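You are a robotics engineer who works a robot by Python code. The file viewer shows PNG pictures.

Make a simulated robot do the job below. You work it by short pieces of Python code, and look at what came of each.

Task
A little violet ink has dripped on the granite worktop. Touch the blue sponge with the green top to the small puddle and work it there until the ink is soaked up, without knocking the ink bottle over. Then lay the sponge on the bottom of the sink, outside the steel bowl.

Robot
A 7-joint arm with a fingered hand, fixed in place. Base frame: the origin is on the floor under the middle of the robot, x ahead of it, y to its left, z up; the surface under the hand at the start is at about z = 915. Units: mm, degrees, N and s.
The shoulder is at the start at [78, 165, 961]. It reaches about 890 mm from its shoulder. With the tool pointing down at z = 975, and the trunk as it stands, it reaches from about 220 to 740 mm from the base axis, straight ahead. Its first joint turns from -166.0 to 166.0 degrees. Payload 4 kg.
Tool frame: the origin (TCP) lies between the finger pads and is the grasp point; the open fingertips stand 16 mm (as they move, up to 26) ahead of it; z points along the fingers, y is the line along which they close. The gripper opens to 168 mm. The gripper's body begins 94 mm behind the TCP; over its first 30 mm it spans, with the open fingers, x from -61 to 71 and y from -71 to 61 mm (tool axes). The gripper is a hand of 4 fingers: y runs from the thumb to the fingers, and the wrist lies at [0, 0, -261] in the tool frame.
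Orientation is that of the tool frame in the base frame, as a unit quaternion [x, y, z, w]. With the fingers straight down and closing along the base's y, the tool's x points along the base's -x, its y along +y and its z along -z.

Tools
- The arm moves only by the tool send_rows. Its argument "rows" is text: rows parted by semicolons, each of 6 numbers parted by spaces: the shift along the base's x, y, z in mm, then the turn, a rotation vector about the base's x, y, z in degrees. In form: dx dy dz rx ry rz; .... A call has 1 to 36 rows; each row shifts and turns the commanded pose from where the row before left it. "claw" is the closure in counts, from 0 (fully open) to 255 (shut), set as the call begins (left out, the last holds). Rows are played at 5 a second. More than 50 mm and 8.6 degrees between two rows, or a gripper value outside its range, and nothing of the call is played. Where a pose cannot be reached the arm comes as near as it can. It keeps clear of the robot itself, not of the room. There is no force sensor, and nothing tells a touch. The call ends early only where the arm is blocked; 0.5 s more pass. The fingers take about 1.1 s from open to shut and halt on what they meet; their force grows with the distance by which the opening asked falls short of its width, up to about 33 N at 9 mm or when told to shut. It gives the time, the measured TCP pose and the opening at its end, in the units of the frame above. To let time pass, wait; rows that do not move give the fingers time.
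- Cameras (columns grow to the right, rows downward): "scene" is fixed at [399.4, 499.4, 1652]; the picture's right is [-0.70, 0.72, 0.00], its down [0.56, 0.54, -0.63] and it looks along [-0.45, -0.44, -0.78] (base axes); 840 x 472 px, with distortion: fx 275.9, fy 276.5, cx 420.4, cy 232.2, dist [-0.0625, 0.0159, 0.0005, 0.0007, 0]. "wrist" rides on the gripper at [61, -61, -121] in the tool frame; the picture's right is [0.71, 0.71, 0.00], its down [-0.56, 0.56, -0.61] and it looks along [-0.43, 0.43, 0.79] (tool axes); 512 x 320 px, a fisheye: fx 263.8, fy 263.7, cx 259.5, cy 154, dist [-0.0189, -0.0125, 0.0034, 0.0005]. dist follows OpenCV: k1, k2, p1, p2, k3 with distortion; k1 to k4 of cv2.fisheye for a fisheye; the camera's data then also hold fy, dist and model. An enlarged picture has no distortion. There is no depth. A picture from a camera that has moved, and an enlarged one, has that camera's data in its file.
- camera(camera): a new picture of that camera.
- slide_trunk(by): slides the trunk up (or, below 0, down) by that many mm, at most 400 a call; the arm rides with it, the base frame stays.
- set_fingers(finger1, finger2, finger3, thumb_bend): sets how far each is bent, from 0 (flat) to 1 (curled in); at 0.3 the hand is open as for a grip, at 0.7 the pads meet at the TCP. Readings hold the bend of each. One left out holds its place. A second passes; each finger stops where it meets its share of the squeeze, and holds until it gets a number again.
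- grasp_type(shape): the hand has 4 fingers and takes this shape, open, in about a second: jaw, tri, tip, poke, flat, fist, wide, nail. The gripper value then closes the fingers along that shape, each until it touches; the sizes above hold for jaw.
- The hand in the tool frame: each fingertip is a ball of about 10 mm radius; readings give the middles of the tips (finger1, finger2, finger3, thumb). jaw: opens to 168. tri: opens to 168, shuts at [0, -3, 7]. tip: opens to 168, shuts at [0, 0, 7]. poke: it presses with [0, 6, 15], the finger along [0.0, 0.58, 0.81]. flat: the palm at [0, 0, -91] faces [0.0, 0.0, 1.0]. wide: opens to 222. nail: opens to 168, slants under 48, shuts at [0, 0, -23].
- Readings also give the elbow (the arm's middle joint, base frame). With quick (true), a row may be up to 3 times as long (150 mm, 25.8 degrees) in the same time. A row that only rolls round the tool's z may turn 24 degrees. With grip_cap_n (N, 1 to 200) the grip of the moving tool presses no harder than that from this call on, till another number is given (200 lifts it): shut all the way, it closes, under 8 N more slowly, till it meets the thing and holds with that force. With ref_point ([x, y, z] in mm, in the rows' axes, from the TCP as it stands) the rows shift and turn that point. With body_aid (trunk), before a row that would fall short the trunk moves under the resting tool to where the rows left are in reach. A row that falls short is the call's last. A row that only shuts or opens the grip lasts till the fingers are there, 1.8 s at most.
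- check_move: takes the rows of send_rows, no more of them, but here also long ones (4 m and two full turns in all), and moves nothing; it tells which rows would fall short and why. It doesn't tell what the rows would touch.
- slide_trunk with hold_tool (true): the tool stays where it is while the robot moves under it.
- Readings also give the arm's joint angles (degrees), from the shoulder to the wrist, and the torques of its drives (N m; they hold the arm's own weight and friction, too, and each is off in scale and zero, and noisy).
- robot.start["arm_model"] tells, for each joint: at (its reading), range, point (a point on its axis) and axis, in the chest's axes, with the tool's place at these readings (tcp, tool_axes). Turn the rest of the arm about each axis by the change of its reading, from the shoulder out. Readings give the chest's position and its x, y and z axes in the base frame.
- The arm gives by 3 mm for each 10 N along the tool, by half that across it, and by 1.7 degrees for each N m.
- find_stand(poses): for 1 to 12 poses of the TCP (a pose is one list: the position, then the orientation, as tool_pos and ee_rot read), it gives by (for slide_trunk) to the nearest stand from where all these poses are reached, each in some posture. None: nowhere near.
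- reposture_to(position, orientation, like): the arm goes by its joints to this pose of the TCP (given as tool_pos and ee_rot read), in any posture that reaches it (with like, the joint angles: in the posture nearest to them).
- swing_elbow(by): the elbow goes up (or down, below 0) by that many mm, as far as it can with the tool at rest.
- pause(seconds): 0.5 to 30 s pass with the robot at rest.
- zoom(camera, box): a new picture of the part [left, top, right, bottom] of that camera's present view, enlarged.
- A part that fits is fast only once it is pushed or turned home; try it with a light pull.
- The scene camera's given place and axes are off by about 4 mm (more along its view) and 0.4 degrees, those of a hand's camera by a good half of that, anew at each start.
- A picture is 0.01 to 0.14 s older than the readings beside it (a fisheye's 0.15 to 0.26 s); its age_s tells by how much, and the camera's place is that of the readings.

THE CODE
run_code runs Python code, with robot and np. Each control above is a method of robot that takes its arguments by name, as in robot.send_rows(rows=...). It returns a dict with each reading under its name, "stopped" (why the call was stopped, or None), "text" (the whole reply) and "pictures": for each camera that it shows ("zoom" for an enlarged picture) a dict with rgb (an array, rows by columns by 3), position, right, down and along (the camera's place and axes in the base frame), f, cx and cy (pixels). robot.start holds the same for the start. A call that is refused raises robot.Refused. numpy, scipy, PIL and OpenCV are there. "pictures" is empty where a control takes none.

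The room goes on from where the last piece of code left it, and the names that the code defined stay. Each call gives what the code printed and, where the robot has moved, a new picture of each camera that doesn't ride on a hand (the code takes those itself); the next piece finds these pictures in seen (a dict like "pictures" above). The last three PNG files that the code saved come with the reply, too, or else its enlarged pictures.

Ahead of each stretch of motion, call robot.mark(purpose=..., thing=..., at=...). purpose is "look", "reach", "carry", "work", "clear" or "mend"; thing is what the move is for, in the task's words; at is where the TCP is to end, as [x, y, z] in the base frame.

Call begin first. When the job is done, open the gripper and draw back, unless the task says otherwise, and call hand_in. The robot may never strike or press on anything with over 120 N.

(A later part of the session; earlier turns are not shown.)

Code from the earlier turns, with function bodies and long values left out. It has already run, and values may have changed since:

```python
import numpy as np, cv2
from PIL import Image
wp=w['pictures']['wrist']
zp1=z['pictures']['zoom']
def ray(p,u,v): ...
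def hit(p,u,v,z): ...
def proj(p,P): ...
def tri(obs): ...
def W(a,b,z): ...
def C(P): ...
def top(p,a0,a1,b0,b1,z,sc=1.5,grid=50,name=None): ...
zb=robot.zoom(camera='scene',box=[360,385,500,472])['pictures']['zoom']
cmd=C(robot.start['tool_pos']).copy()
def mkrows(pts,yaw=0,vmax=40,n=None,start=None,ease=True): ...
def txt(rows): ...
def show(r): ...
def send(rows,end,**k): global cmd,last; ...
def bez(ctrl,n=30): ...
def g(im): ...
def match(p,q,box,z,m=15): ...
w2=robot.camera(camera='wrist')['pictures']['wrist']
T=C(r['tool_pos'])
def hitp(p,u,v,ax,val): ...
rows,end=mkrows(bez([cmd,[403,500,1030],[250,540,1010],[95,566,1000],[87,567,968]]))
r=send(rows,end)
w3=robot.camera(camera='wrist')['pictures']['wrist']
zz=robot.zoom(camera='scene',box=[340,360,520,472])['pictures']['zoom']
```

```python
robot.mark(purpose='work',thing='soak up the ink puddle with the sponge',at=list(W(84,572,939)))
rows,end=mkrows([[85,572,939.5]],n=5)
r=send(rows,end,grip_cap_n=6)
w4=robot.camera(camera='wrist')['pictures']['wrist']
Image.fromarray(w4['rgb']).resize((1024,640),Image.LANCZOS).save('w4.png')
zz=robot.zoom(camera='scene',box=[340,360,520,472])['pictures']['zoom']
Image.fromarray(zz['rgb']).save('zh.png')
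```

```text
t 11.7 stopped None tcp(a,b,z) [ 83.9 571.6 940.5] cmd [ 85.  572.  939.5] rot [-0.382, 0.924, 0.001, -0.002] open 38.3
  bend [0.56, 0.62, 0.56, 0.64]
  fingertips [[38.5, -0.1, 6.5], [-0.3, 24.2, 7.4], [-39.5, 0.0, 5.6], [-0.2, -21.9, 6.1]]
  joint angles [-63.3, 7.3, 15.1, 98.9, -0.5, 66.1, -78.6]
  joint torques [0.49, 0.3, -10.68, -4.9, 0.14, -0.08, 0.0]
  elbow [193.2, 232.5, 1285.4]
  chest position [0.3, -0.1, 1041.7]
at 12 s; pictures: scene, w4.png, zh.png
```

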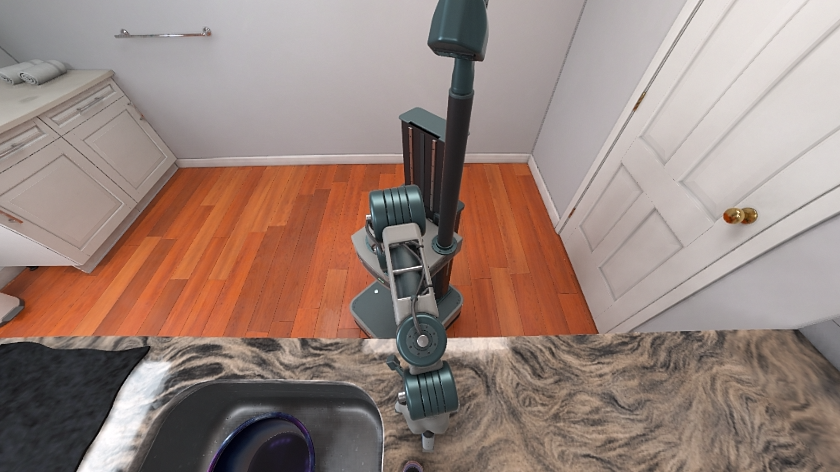

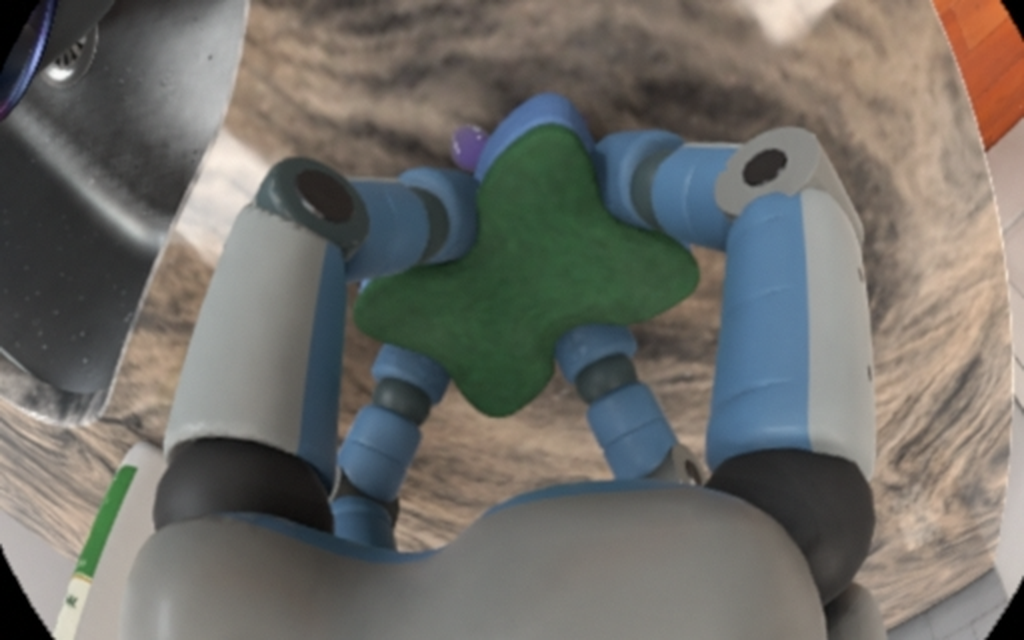

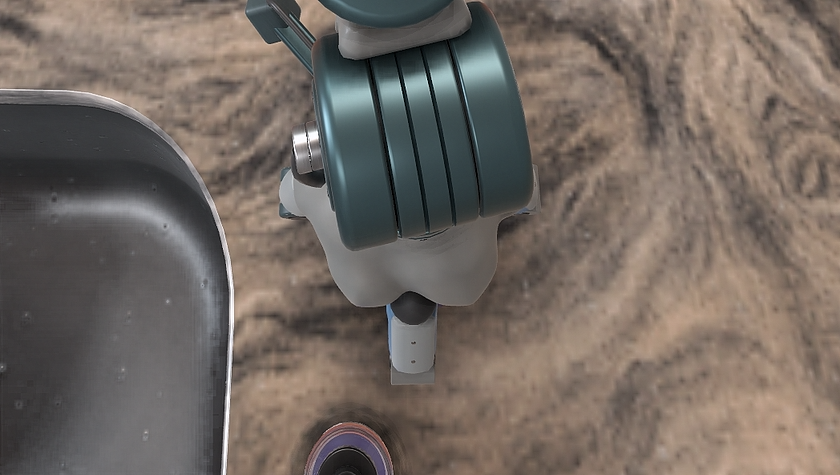

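```python
print('drop',C(hit(w4,468/2,148/2,918)))
cx,cy=84,570
pts=[]
N=10
for i in range(1,3*N+1):
    th=np.pi+2*np.pi*i/N   # start at the left
    k=min(1,i/2.)
    pts.append([cx+24*k*np.cos(th),cy+11*k*np.sin(th),939.0])
pts=[[72,571,939.2],[62,568,939]]+pts[1:]
pts=[[72,571,939.2],[61,570,939]]+[[cx+24*np.cos(np.pi+2*np.pi*i/N),cy+11*np.sin(np.pi+2*np.pi*i/N),939.0] for i in range(1,2*N+N//2+1)]
P=np.array([cmd]+pts)
rows=[np.r_[W(*d),0,0,0] for d in np.diff(P,axis=0)]
print(len(rows),P[-1])
r=send(rows,P[-1],grip_cap_n=5)
w5=robot.camera(camera='wrist')['pictures']['wrist']
Image.fromarray(w5['rgb']).resize((1024,640),Image.LANCZOS).save('w5.png')
zz=robot.zoom(camera='scene',box=[340,360,520,472])['pictures']['zoom']
Image.fromarray(zz['rgb']).save('zh.png')
z5=robot.zoom(camera='wrist',box=[140,10,380,230])['pictures']['zoom']
Image.fromarray(z5['rgb']).save('z5.png')
```

```text
drop [ 49.2 560.5 918. ]
27 [108. 570. 939.]
t 17.5 stopped None tcp(a,b,z) [105.1 569.8 939.5] cmd [108. 570. 939.] rot [-0.382, 0.924, -0.002, -0.003] open 37.1
  bend [0.55, 0.62, 0.55, 0.64]
  fingertips [[40.4, 0.1, 7.1], [-0.4, 26.1, 8.2], [-40.0, 0.0, 7.5], [-0.4, -23.2, 7.5]]
  joint angles [-64.9, 6.1, 16.0, 97.9, -0.2, 66.4, -76.0]
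  joint torques [-0.74, -0.5, -10.59, -5.91, -0.24, -0.44, 0.04]
  elbow [184.3, 240.8, 1285.7]
  chest position [0.4, -0.2, 1041.8]
at 18 s; pictures: scene, w5.png, zh.png, z5.png
```

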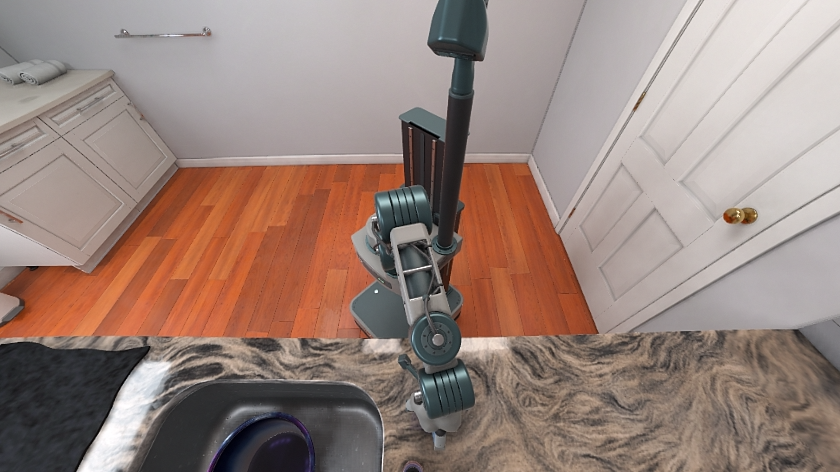

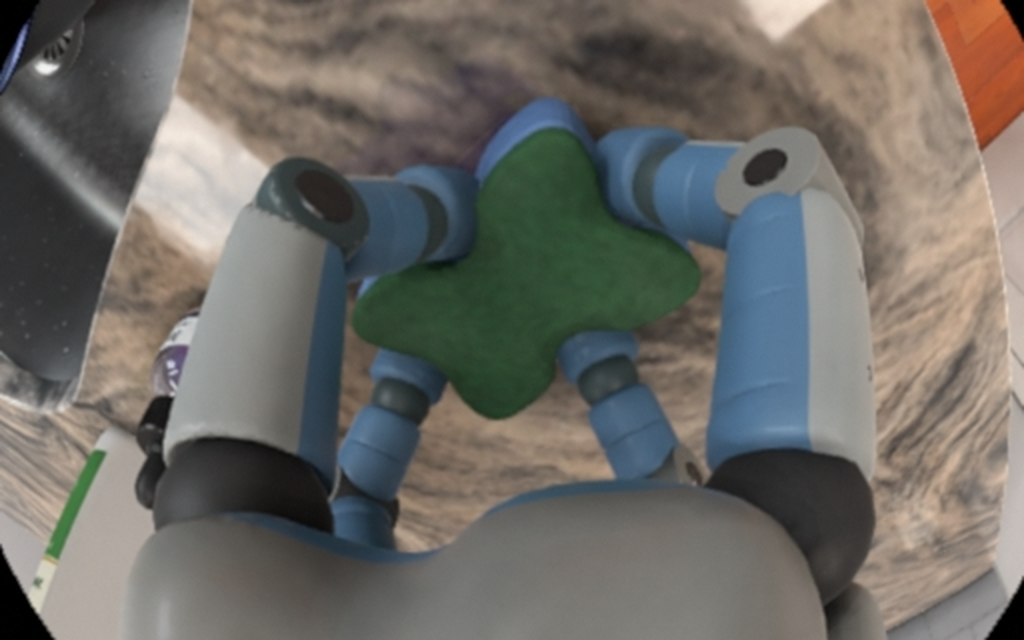

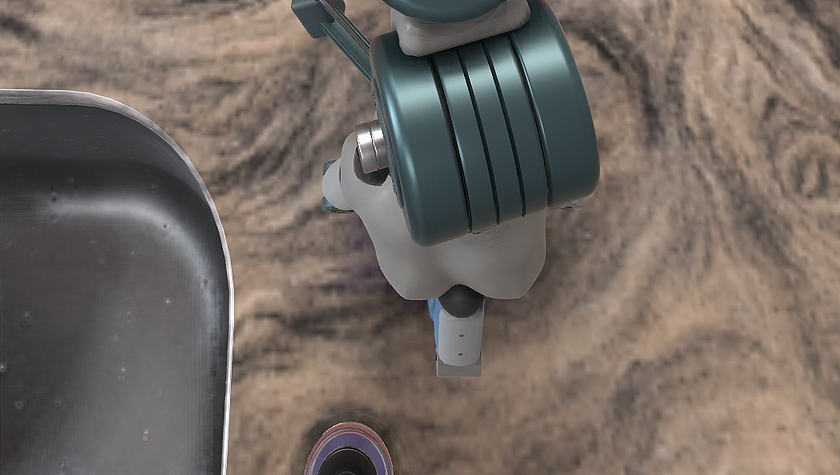

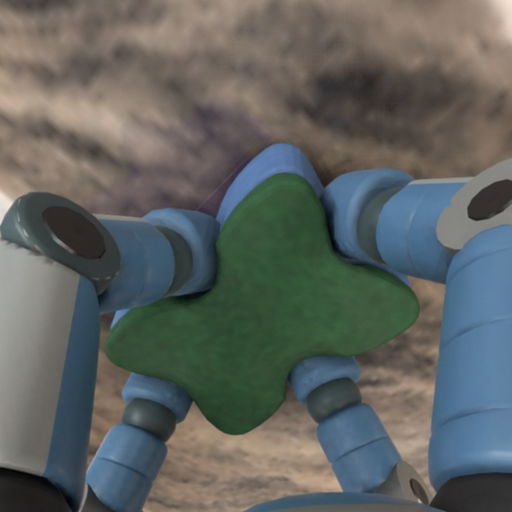

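```python
z6=robot.zoom(camera='scene',box=[395,385,465,445])['pictures']['zoom']
A=top(zb,0,170,500,660,918,3.5,0);B=top(z6,0,170,500,660,918,3.5,0)
Image.fromarray(np.hstack([A,B])).save('c1.png')
z7=robot.zoom(camera='wrist',box=[150,10,300,110])['pictures']['zoom']
Image.fromarray(z7['rgb']).save('z7.png')
top(w5,0,170,490,660,918,5,20,name='t1.png');
```

```text
at 18 s; pictures: c1.png, z7.png, t1.png
```

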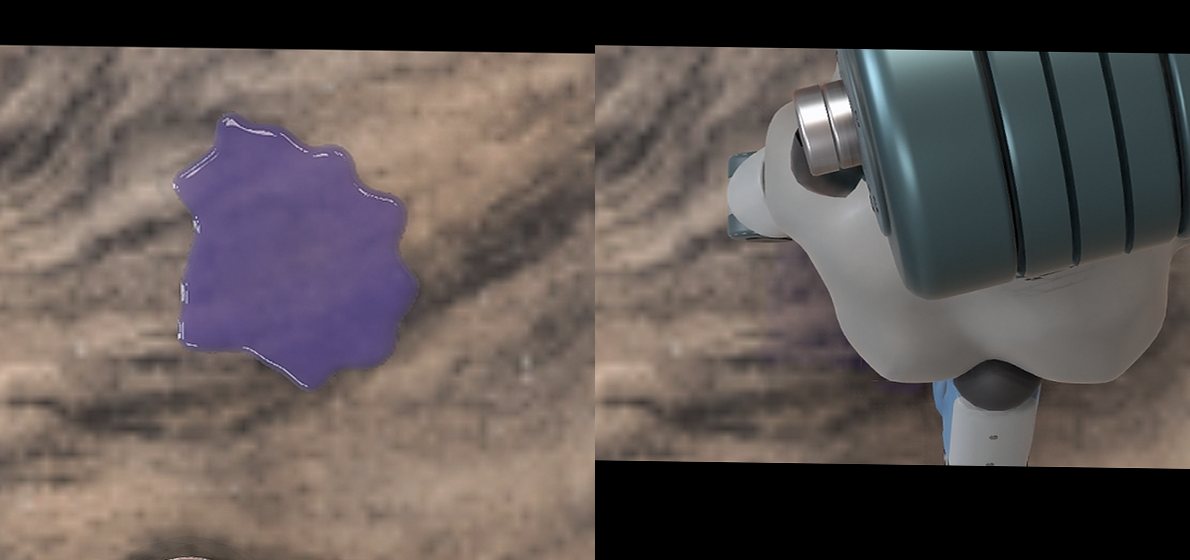

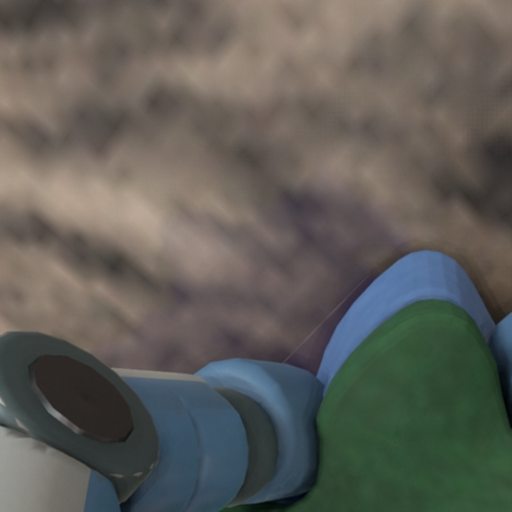

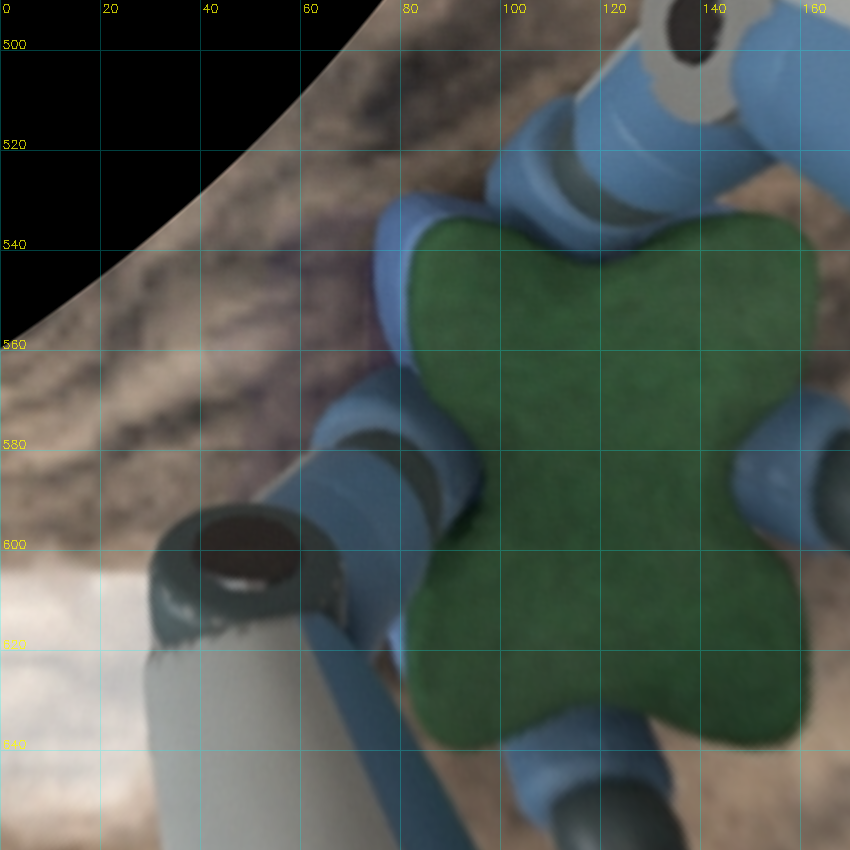

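```python
def tint(p,box):
    im=top(p,*box,918,2,0).astype(float).reshape(-1,3).mean(0);return np.round(im,1),round((im[2]/im[1]),3)
print('before',tint(w5,(55,72,540,560)),tint(w5,(25,42,550,570)), tint(z6,(52,62,580,598)),tint(z6,(25,42,580,598)))
z=937.7
pts=[]
a_seq=[(92,572),(68,574),(52,573),(68,574),(92,576),(114,576),(92,574),(68,570),(52,567),(68,566),(92,566),(114,567),(92,570),(68,573),(52,573),(68,574),(92,576),(114,576),(92,574),(68,570),(52,568),(68,569),(92,571),(116,572),(134,572),(142,572)]
P=np.array([cmd]+[[a,b,z] for a,b in a_seq])
rows=[np.r_[W(*d),0,0,0] for d in np.diff(P,axis=0)]
robot.mark(purpose='work',thing='rub up the rest of the ink with the sponge',at=list(W(*P[-1])))
r=send(rows,P[-1],grip_cap_n=4)
w6=robot.camera(camera='wrist')['pictures']['wrist']
Image.fromarray(w6['rgb']).resize((1024,640),Image.LANCZOS).save('w6.png')
zz=robot.zoom(camera='scene',box=[340,360,520,472])['pictures']['zoom']
Image.fromarray(zz['rgb']).save('zh.png')
z8=robot.zoom(camera='scene',box=[395,385,465,445])['pictures']['zoom']
print('after',tint(w6,(55,72,540,560)),tint(w6,(25,42,550,570)), tint(z8,(52,62,580,598)),tint(z8,(25,42,580,598)))
Image.fromarray(np.hstack([top(z6,0,170,500,660,918,3.5,0),top(z8,0,170,500,660,918,3.5,0)])).save('c1.png')
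```

```text
before (array([87.8, 77.9, 78.9]), np.float64(1.013)) (array([137.7, 123.9, 111.9]), np.float64(0.903)) (array([99.5, 86.8, 87.7]), np.float64(1.011)) (array([135.5, 119. , 108. ]), np.float64(0.907))
t 23.1 stopped None tcp(a,b,z) [139.6 571.8 938.9] cmd [142.  572.  937.7] rot [-0.382, 0.924, 0.0, -0.001] open 37.9
  bend [0.55, 0.61, 0.55, 0.64]
  fingertips [[40.4, -0.2, 7.0], [-0.2, 26.8, 8.0], [-41.5, -0.8, 6.7], [0.5, -24.1, 7.2]]
  joint angles [-68.4, 6.3, 18.7, 94.3, -0.1, 67.1, -72.8]
  joint torques [-1.85, -1.04, -10.93, -4.77, -0.49, -0.25, 0.02]
  elbow [178.3, 260.0, 1279.7]
  chest position [-0.4, 0.3, 1041.1]
after (array([118.4, 105.1,  96.8]), np.float64(0.921)) (array([61.9, 55.5, 49.8]), np.float64(0.898)) (array([127. , 111.5, 104.4]), np.float64(0.937)) (array([142.2, 125.1, 113.7]), np.float64(0.909))
at 23 s; pictures: scene, w6.png, zh.png, c1.png
```

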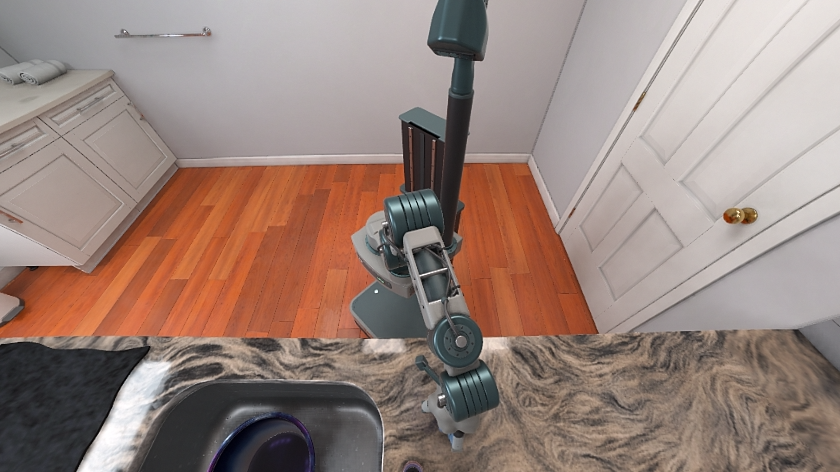

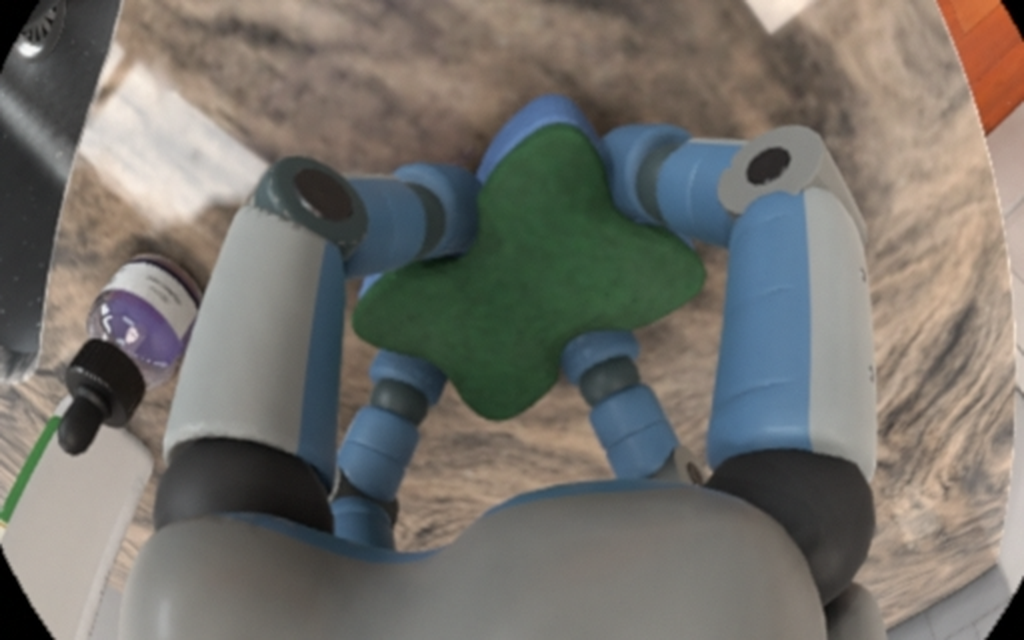

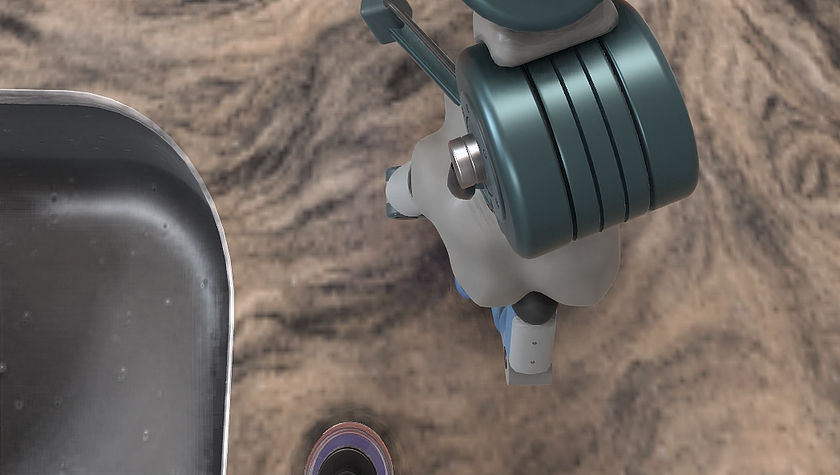

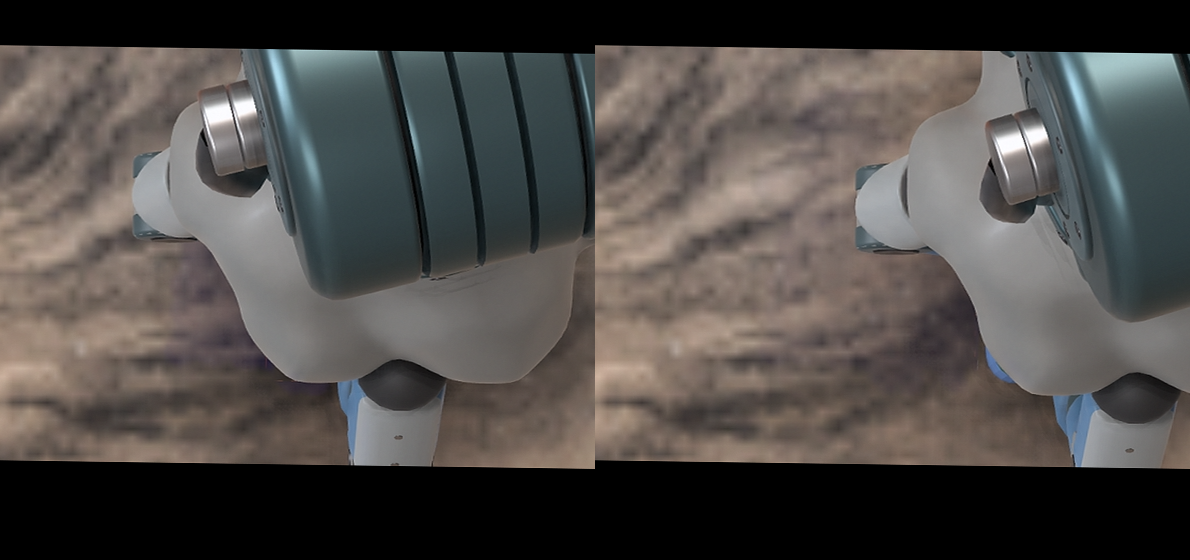

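```python
z=937.5
a_seq=[(126,574),(100,577),(72,576),(54,574),(72,570),(100,566),(120,566),(100,566),(72,566),(54,567),(72,572),(100,578),(120,579),(100,579),(72,577),(54,574),(72,570),(100,567),(120,567),(100,568),(72,569),(54,571),(72,575),(100,578),(120,578),(100,576),(72,574),(54,572),(72,572),(100,572),(128,572),(150,572),(158,572)]
P=np.array([cmd]+[[a,b,z] for a,b in a_seq])
rows=[np.r_[W(*d),0,0,0] for d in np.diff(P,axis=0)]
robot.mark(purpose='work',thing='rub up the rest of the ink with the sponge',at=list(W(*P[-1])))
r=send(rows,P[-1])
w7=robot.camera(camera='wrist')['pictures']['wrist']
Image.fromarray(w7['rgb']).resize((1024,640),Image.LANCZOS).save('w7.png')
z9=robot.zoom(camera='scene',box=[395,385,465,445])['pictures']['zoom']
print('after',tint(w7,(55,72,540,560)), tint(z9,(52,62,580,598)),tint(z9,(25,42,580,598)))
def tmap(p,box=(0,170,500,660),sc=3.5):
    im=cv2.GaussianBlur(top(p,*box,918,sc,0).astype(np.float32),(0,0),3)+1
    t=np.clip((im[...,2]/im[...,1]-.86)/.16,0,1)
    return cv2.applyColorMap((t*255).astype(np.uint8),cv2.COLORMAP_VIRIDIS)[...,::-1]
Image.fromarray(np.hstack([top(z8,0,170,500,660,918,3.5,0),top(z9,0,170,500,660,918,3.5,0)])).save('c1.png')
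Image.fromarray(np.vstack([np.hstack([tmap(zb),tmap(z8)]),np.hstack([tmap(z9),tmap(w7)])])).save('c2.png')
```

```text
t 30.1 stopped None tcp(a,b,z) [155.9 571.4 937.7] cmd [158.  572.  937.5] rot [-0.381, 0.925, -0.001, 0.0] open 38.3
  bend [0.55, 0.62, 0.55, 0.64]
  fingertips [[40.4, -0.2, 7.0], [-0.2, 26.8, 8.0], [-41.5, -0.8, 6.7], [0.5, -24.1, 7.2]]
  joint angles [-68.8, 4.5, 19.3, 93.4, 0.3, 67.3, -70.8]
  joint torques [-2.11, -1.23, -10.68, -4.54, -0.63, -0.23, 0.02]
  elbow [170.0, 263.2, 1275.9]
  chest position [0.1, 0.0, 1040.8]
after (array([78.7, 69.8, 62.6]), np.float64(0.897)) (array([131.4, 115.8, 106.2]), np.float64(0.917)) (array([140.7, 123.7, 112.4]), np.float64(0.908))
at 30 s; pictures: scene, w7.png, c1.png, c2.png
```

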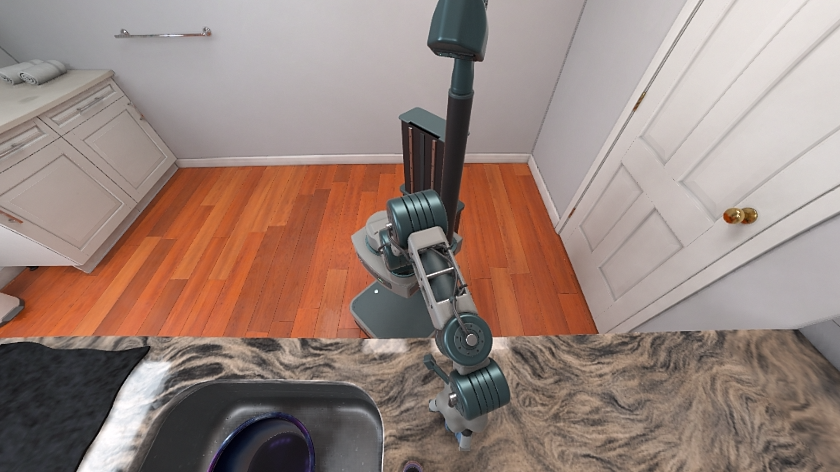

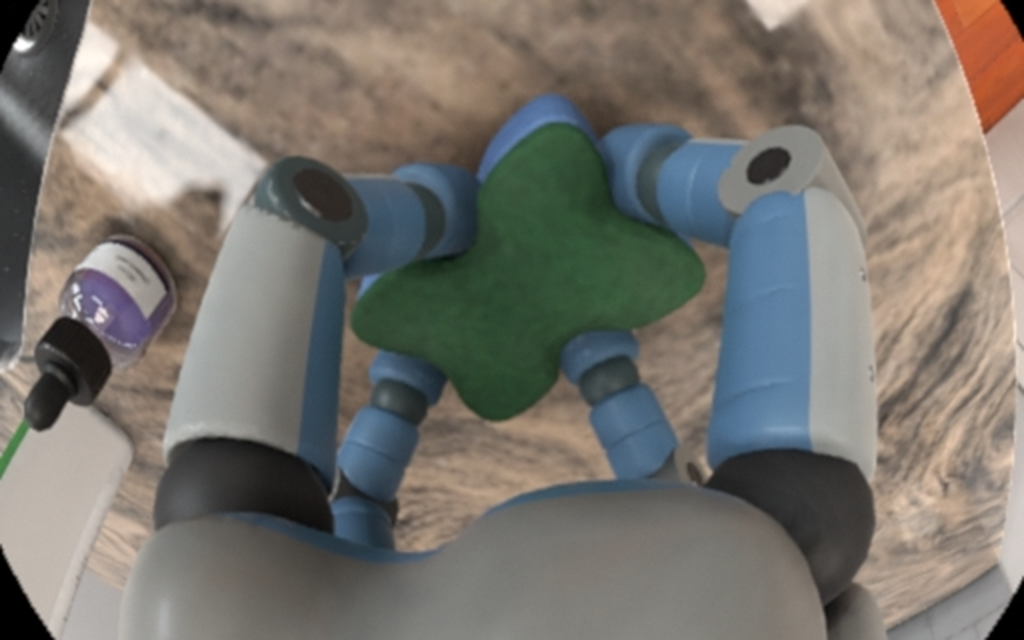

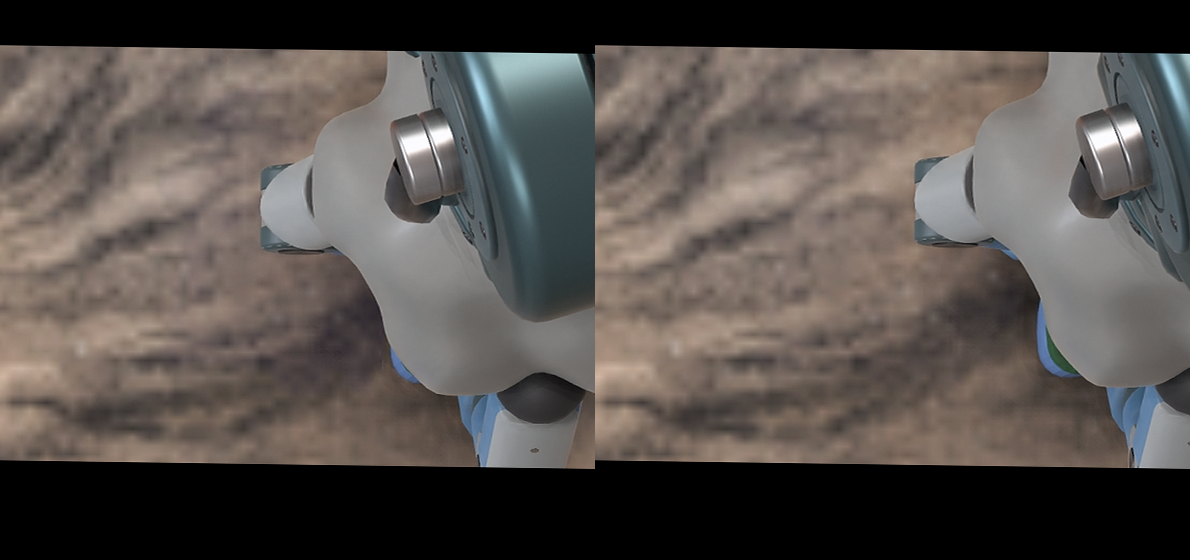

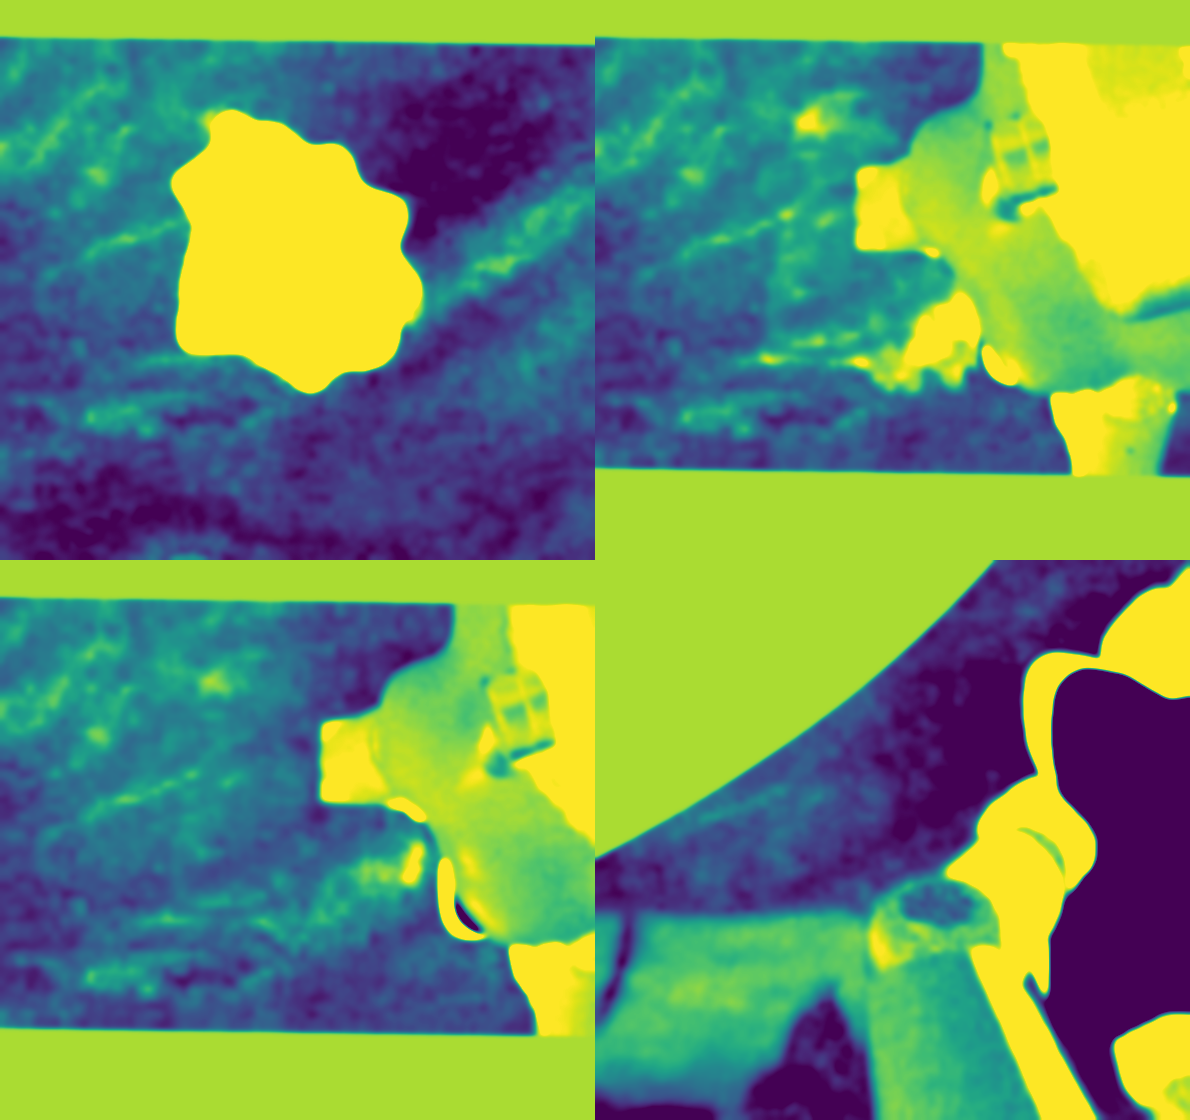

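```python
X,e=tri([(w3,83/2,52/2),(w4,68/2,55/2),(w5,55/2,45/2),(w6,37/2,33/2)]);print('drain',C(X),np.array(e))
for nm,(u,v) in dict(tip=(128,478),head=(95,545),hose=(70,605)).items():
    print(nm,[hitp(wp,[u/2],[v/2],0,a)[0] for a in(-150,-200,-280,-330)])
# bowl rim: circle fit
from scipy.optimize import least_squares
obs=[(zp1,[273,300,340,400,470,520,560,577,577],[470,415,360,312,291,300,340,400,460]),
     (wp,np.array([115,95,82,80,90,105,122])/2,np.array([227,232,250,275,305,330,348])/2),
     (w3,np.array([73,68,55,35,12])/2,np.array([3,35,70,100,116])/2),
     (w4,np.array([50,44,30,8])/2,np.array([5,45,82,115])/2)]
def res(x):
    return np.concatenate([np.hypot(*(C(hit(p,u,v,x[2]))[:,:2]-x[:2]).T)-x[3] for p,u,v in obs])
f=least_squares(res,[-310,690,810,125]);print('bowl',f.x,f.fun)
for nm,p in(('w3',w3),('w0',wp)):
    pass
print('back fillet',[C(hit(w3,np.array([60,150])/2,np.array([160,222])/2,z)) for z in(740,720,700)])
print('back rim',C(hit(w3,np.array([5,60,100,125,185,265])/2,np.array([350,392,397,370,225,40])/2,918)))
Image.fromarray(w3['rgb'][:220,:160]).resize((640,880),Image.LANCZOS).save('c1.png')
zk=robot.zoom(camera='scene',box=[250,370,400,472])['pictures']['zoom']
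Image.fromarray(zk['rgb']).save('c2.png')
```

```text
drain [-265.9  802.1  685.6] [0.7 0.9 2.3 3.1]
tip [array([-150. ,  666.2, 1093.6]), array([-200. ,  714.5, 1066.9]), array([-280. ,  791.7, 1024.2]), array([-330. ,  840. ,  997.5])]
head [array([-150. ,  661.7, 1165.4]), array([-200. ,  709.3, 1149.7]), array([-280. ,  785.5, 1124.6]), array([-330. ,  833. , 1108.9])]
hose [array([-150. ,  658.5, 1224.1]), array([-200. ,  705.6, 1217.3]), array([-280. ,  780.9, 1206.6]), array([-330. ,  828. , 1199.9])]
bowl [-298.5  687.   834.2  122.9] [ 3.9  3.4  3.8  2.4  0.7  1.6  1.4  0.7  2.3 -3.4 -0.4  0.  -0.9 -4.7
 -3.9 -3.5 -7.7 -1.9  1.4  2.9  2.7 -6.1  0.   2.   3.1]
back fillet [array([[-211.6,  876.3,  740. ],
       [ -86.3,  861.7,  740. ]]), array([[-225.1,  897.3,  720. ],
       [ -92.6,  882. ,  720. ]]), array([[-238.7,  918.4,  700. ],
       [ -98.9,  902.2,  700. ]])]
back rim [[-119.7  891.5  918. ]
 [ -59.8  884.1  918. ]
 [ -25.5  848.6  918. ]
 [ -13.7  797.4  918. ]
 [ -13.5  669.8  918. ]
 [ -23.4  581.   918. ]]
at 30 s; pictures: c1.png, c2.png
```

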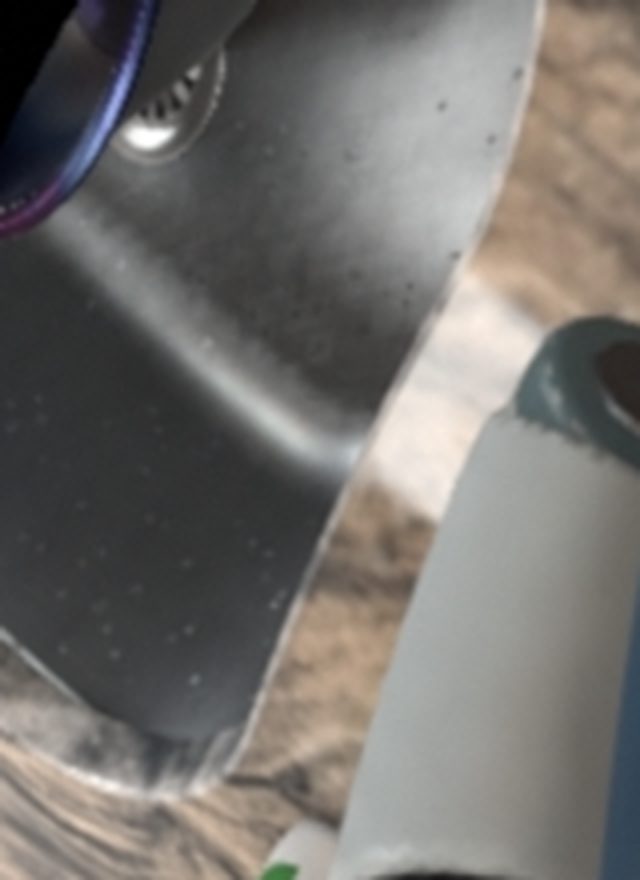

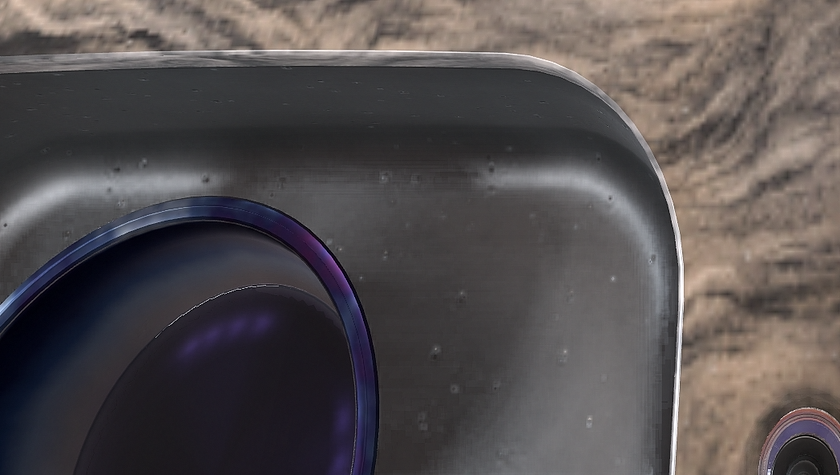

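```python
P=np.array([cmd,[146,574,937.5],[124,576,937.5],[98,575,937.5],[72,573,937.5]])
rows=[np.r_[W(*d),0,0,0] for d in np.diff(P,axis=0)]
P2=np.array([P[-1],[52,571,944],[32,571,961],[6,574,977],[-24,582,987],[-54,594,991],[-80,604,991],[-96,610,988],[-102,612,985]])
rows+=[np.r_[W(*d),0,0,0] for d in np.diff(P2,axis=0)]
print(robot.check_move(rows=txt(rows)+'; 0 0 -280 0 0 0')['text'])
robot.mark(purpose='carry',thing='blue sponge to the bottom of the sink, beside the steel bowl',at=list(W(-102,612,730)))
r=send(rows,P2[-1])
w8=robot.camera(camera='wrist')['pictures']['wrist']
Image.fromarray(w8['rgb']).resize((1024,640),Image.LANCZOS).save('w8.png')
z10=robot.zoom(camera='scene',box=[360,385,500,472])['pictures']['zoom']
Image.fromarray(z10['rgb']).save('c1.png')
Image.fromarray(np.hstack([tmap(zb),tmap(z10)])).save('c2.png')
```

```text
every row is in reach
fingertips at the last pose, as now bent (base frame): [[477.0, 331.0, 698.0], [487.0, 379.0, 697.0], [535.0, 389.0, 698.0], [523.0, 343.0, 698.0]]
t 32.9 stopped None tcp(a,b,z) [-102.4  611.5  984.9] cmd [-102.  612.  985.] rot [-0.382, 0.924, 0.001, -0.001] open 37.7
  bend [0.55, 0.61, 0.55, 0.64]
  fingertips [[40.4, -0.2, 7.0], [-0.2, 26.8, 8.0], [-41.5, -0.8, 6.7], [0.5, -24.1, 7.2]]
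  joint angles [-46.0, 10.1, 19.5, 83.9, -0.4, 76.7, -98.6]
  joint torques [-0.25, -0.38, -13.17, -5.92, 0.14, 0.02, -0.08]
  elbow [270.6, 189.8, 1275.5]
  chest position [0.1, 0.4, 1040.6]
at 33 s; pictures: scene, w8.png, c1.png, c2.png
```

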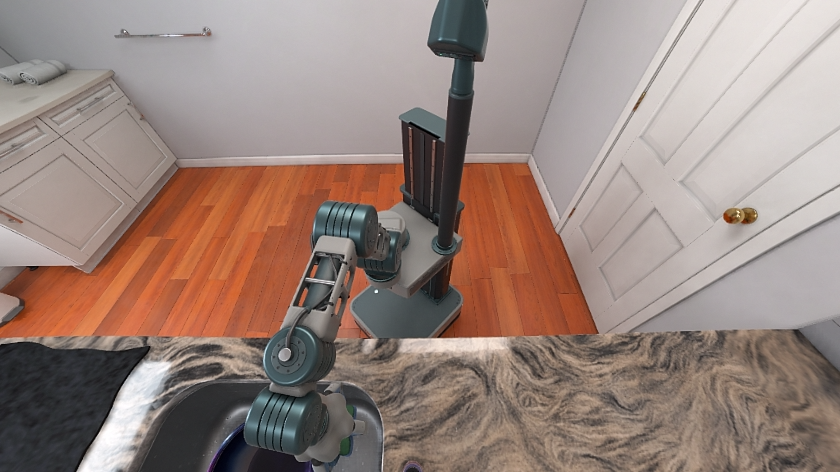

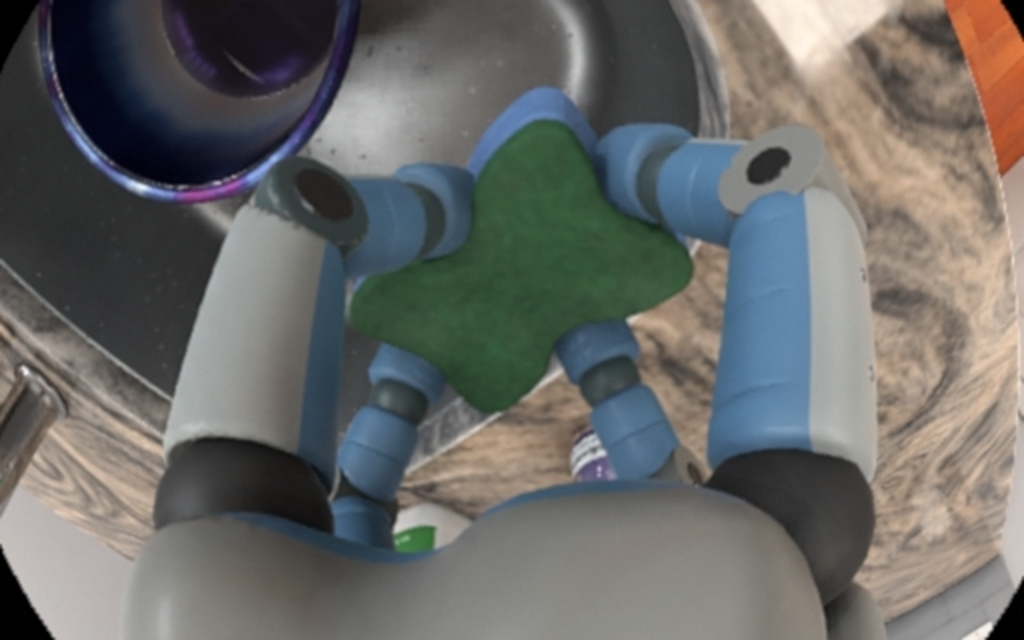

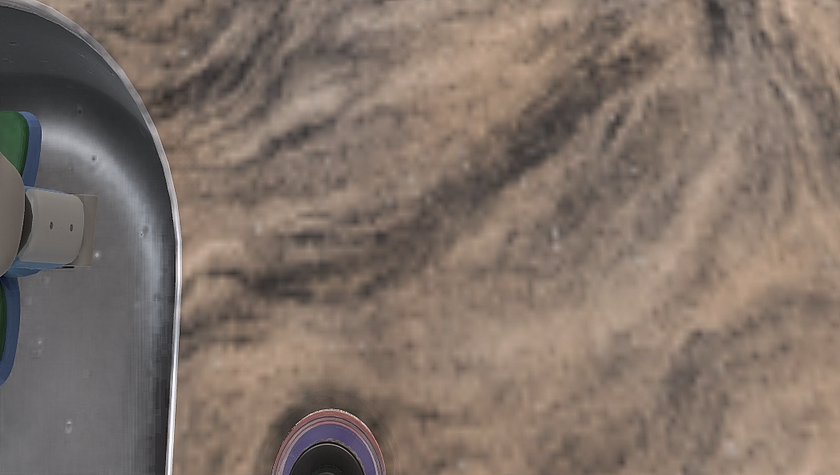

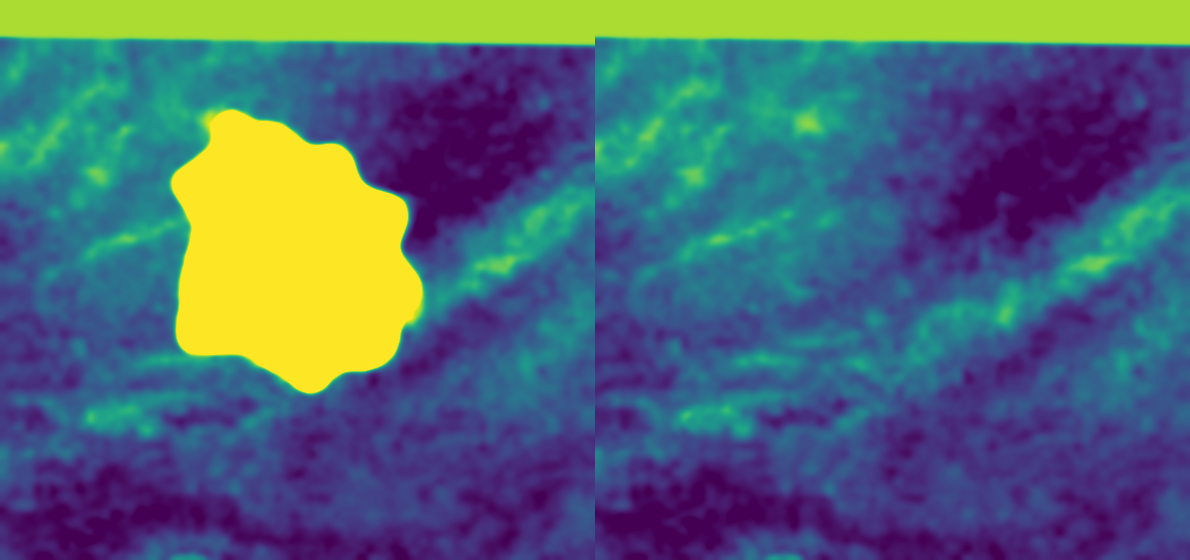

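```python
obs.append((w8,np.array([40,43,65,105,150,200,245,305,340,358])/2,np.array([20,75,130,178,200,205,195,140,80,20])/2))
f=least_squares(res,[-310,690,810,125]);print('bowl',f.x,f.fun)
za=robot.zoom(camera='wrist',box=[130,0,270,100])['pictures']['zoom']
Image.fromarray(za['rgb']).save('c1.png')
def enh(im):
    x=cv2.cvtColor(im,cv2.COLOR_RGB2GRAY).astype(np.float32)
    y=cv2.GaussianBlur(x,(0,0),1.2)-cv2.GaussianBlur(x,(0,0),8)
    return np.clip(128+y*9,0,255).astype(np.uint8)
box=(-220,-20,540,760)
Image.fromarray(np.hstack([enh(top(zk,*box,710,3,0)),enh(top(za,*box,710,3,0))])).save('c2.png')
Image.fromarray(np.hstack([top(zk,*box,710,3),top(za,*box,710,3)])).save('c3.png')
print(C(w8['position']))
```

```text
bowl [-302.5  692.2  832.   124.8] [-0.5  0.5  2.8  3.8  4.2  5.9  5.5  3.8  4.  -1.3  1.1  0.4 -1.9 -7.4
 -7.7 -8.2 -6.9 -1.6  0.8  1.3  0.1 -5.5  0.   1.2  1.3  2.5  5.4  4.9
  5.6  2.8  0.6 -0.  -6.  -6.4 -5. ]
[-163.3  551.2 1104.3]
at 33 s; pictures: c1.png, c2.png, c3.png
```

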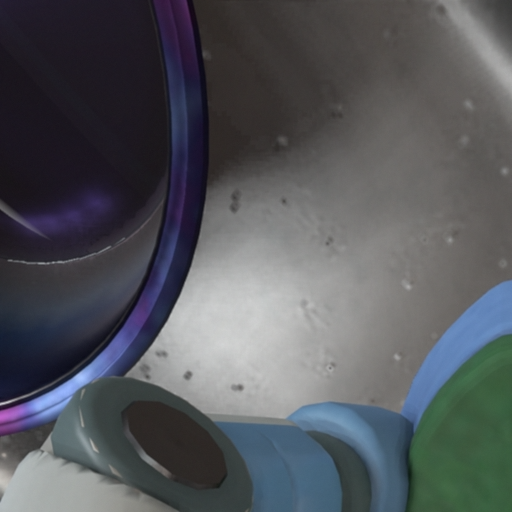

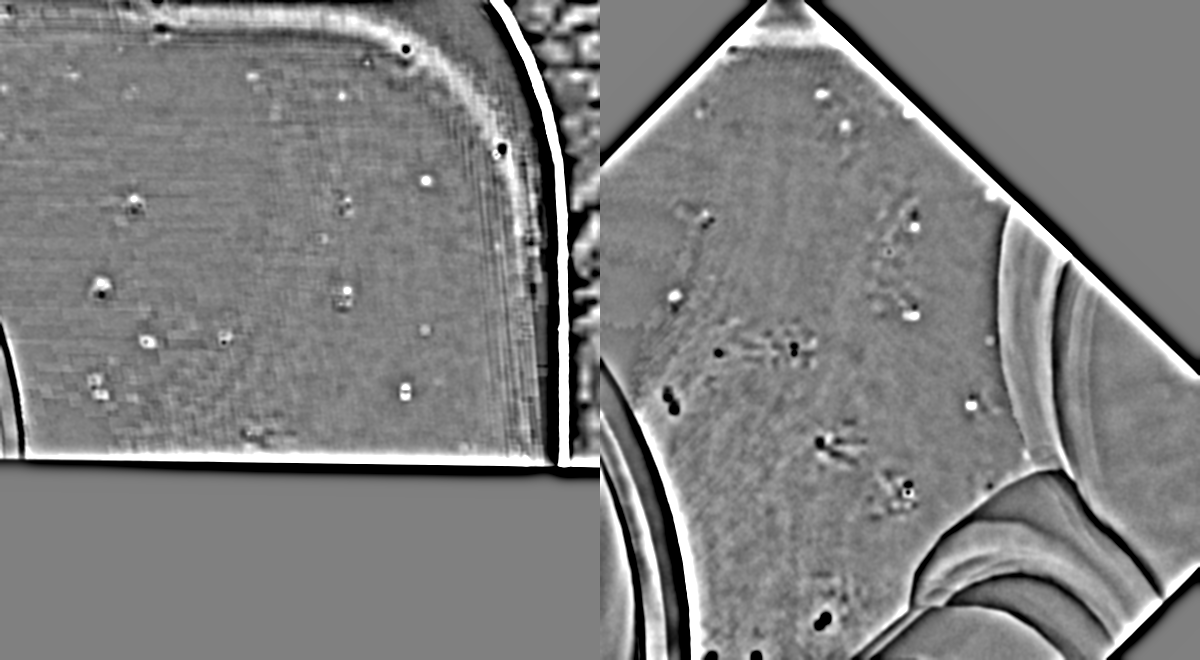

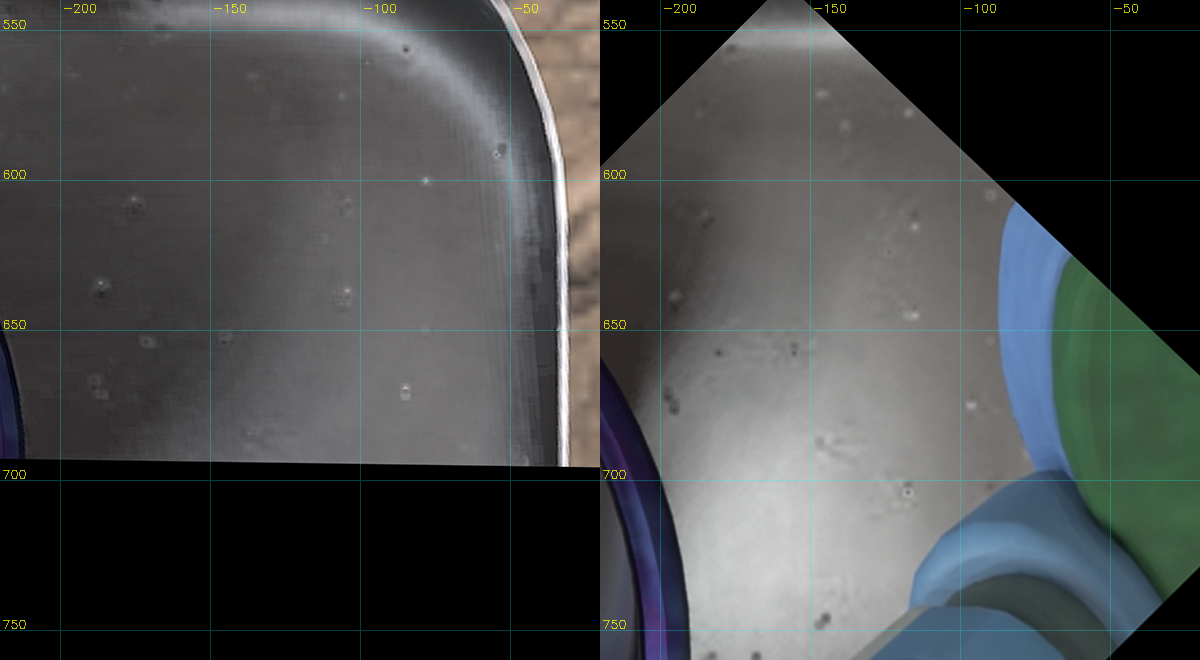

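```python
robot.mark(purpose='carry',thing='blue sponge to the bottom of the sink, beside the steel bowl',at=list(W(-111,635,714)))
rows,end=mkrows([[-104,620,810]],n=7)
r=send(rows,end)
w9=robot.camera(camera='wrist')['pictures']['wrist']
Image.fromarray(w9['rgb']).resize((1024,640),Image.LANCZOS).save('w9.png')
za2=robot.zoom(camera='wrist',box=[110,0,290,100])['pictures']['zoom']
box=(-220,-20,540,760)
Image.fromarray(np.hstack([enh(top(za,*box,690,3,0)),enh(top(za2,*box,690,3,0))])).save('c2.png')
zz=robot.zoom(camera='scene',box=[230,350,430,472])['pictures']['zoom']
Image.fromarray(zz['rgb']).save('zh.png')
print(C(w9['position']))
```

```text
t 34.8 stopped None tcp(a,b,z) [-104.8  621.1  810.9] cmd [-104.  620.  810.] rot [-0.382, 0.924, 0.0, 0.0] open 37.7
  bend [0.55, 0.61, 0.55, 0.64]
  fingertips [[40.4, -0.2, 7.0], [-0.2, 26.8, 8.0], [-41.5, -0.8, 6.7], [0.5, -24.1, 7.2]]
  joint angles [-47.4, 12.0, 35.2, 96.4, 0.0, 48.4, -99.5]
  joint torques [0.01, 0.14, -15.17, -4.83, 0.11, 0.04, -0.05]
  elbow [321.4, 227.5, 1235.3]
  chest position [0.0, 0.4, 1041.3]
[-167.1  560.   932.6]
at 35 s; pictures: scene, w9.png, c2.png, zh.png
```

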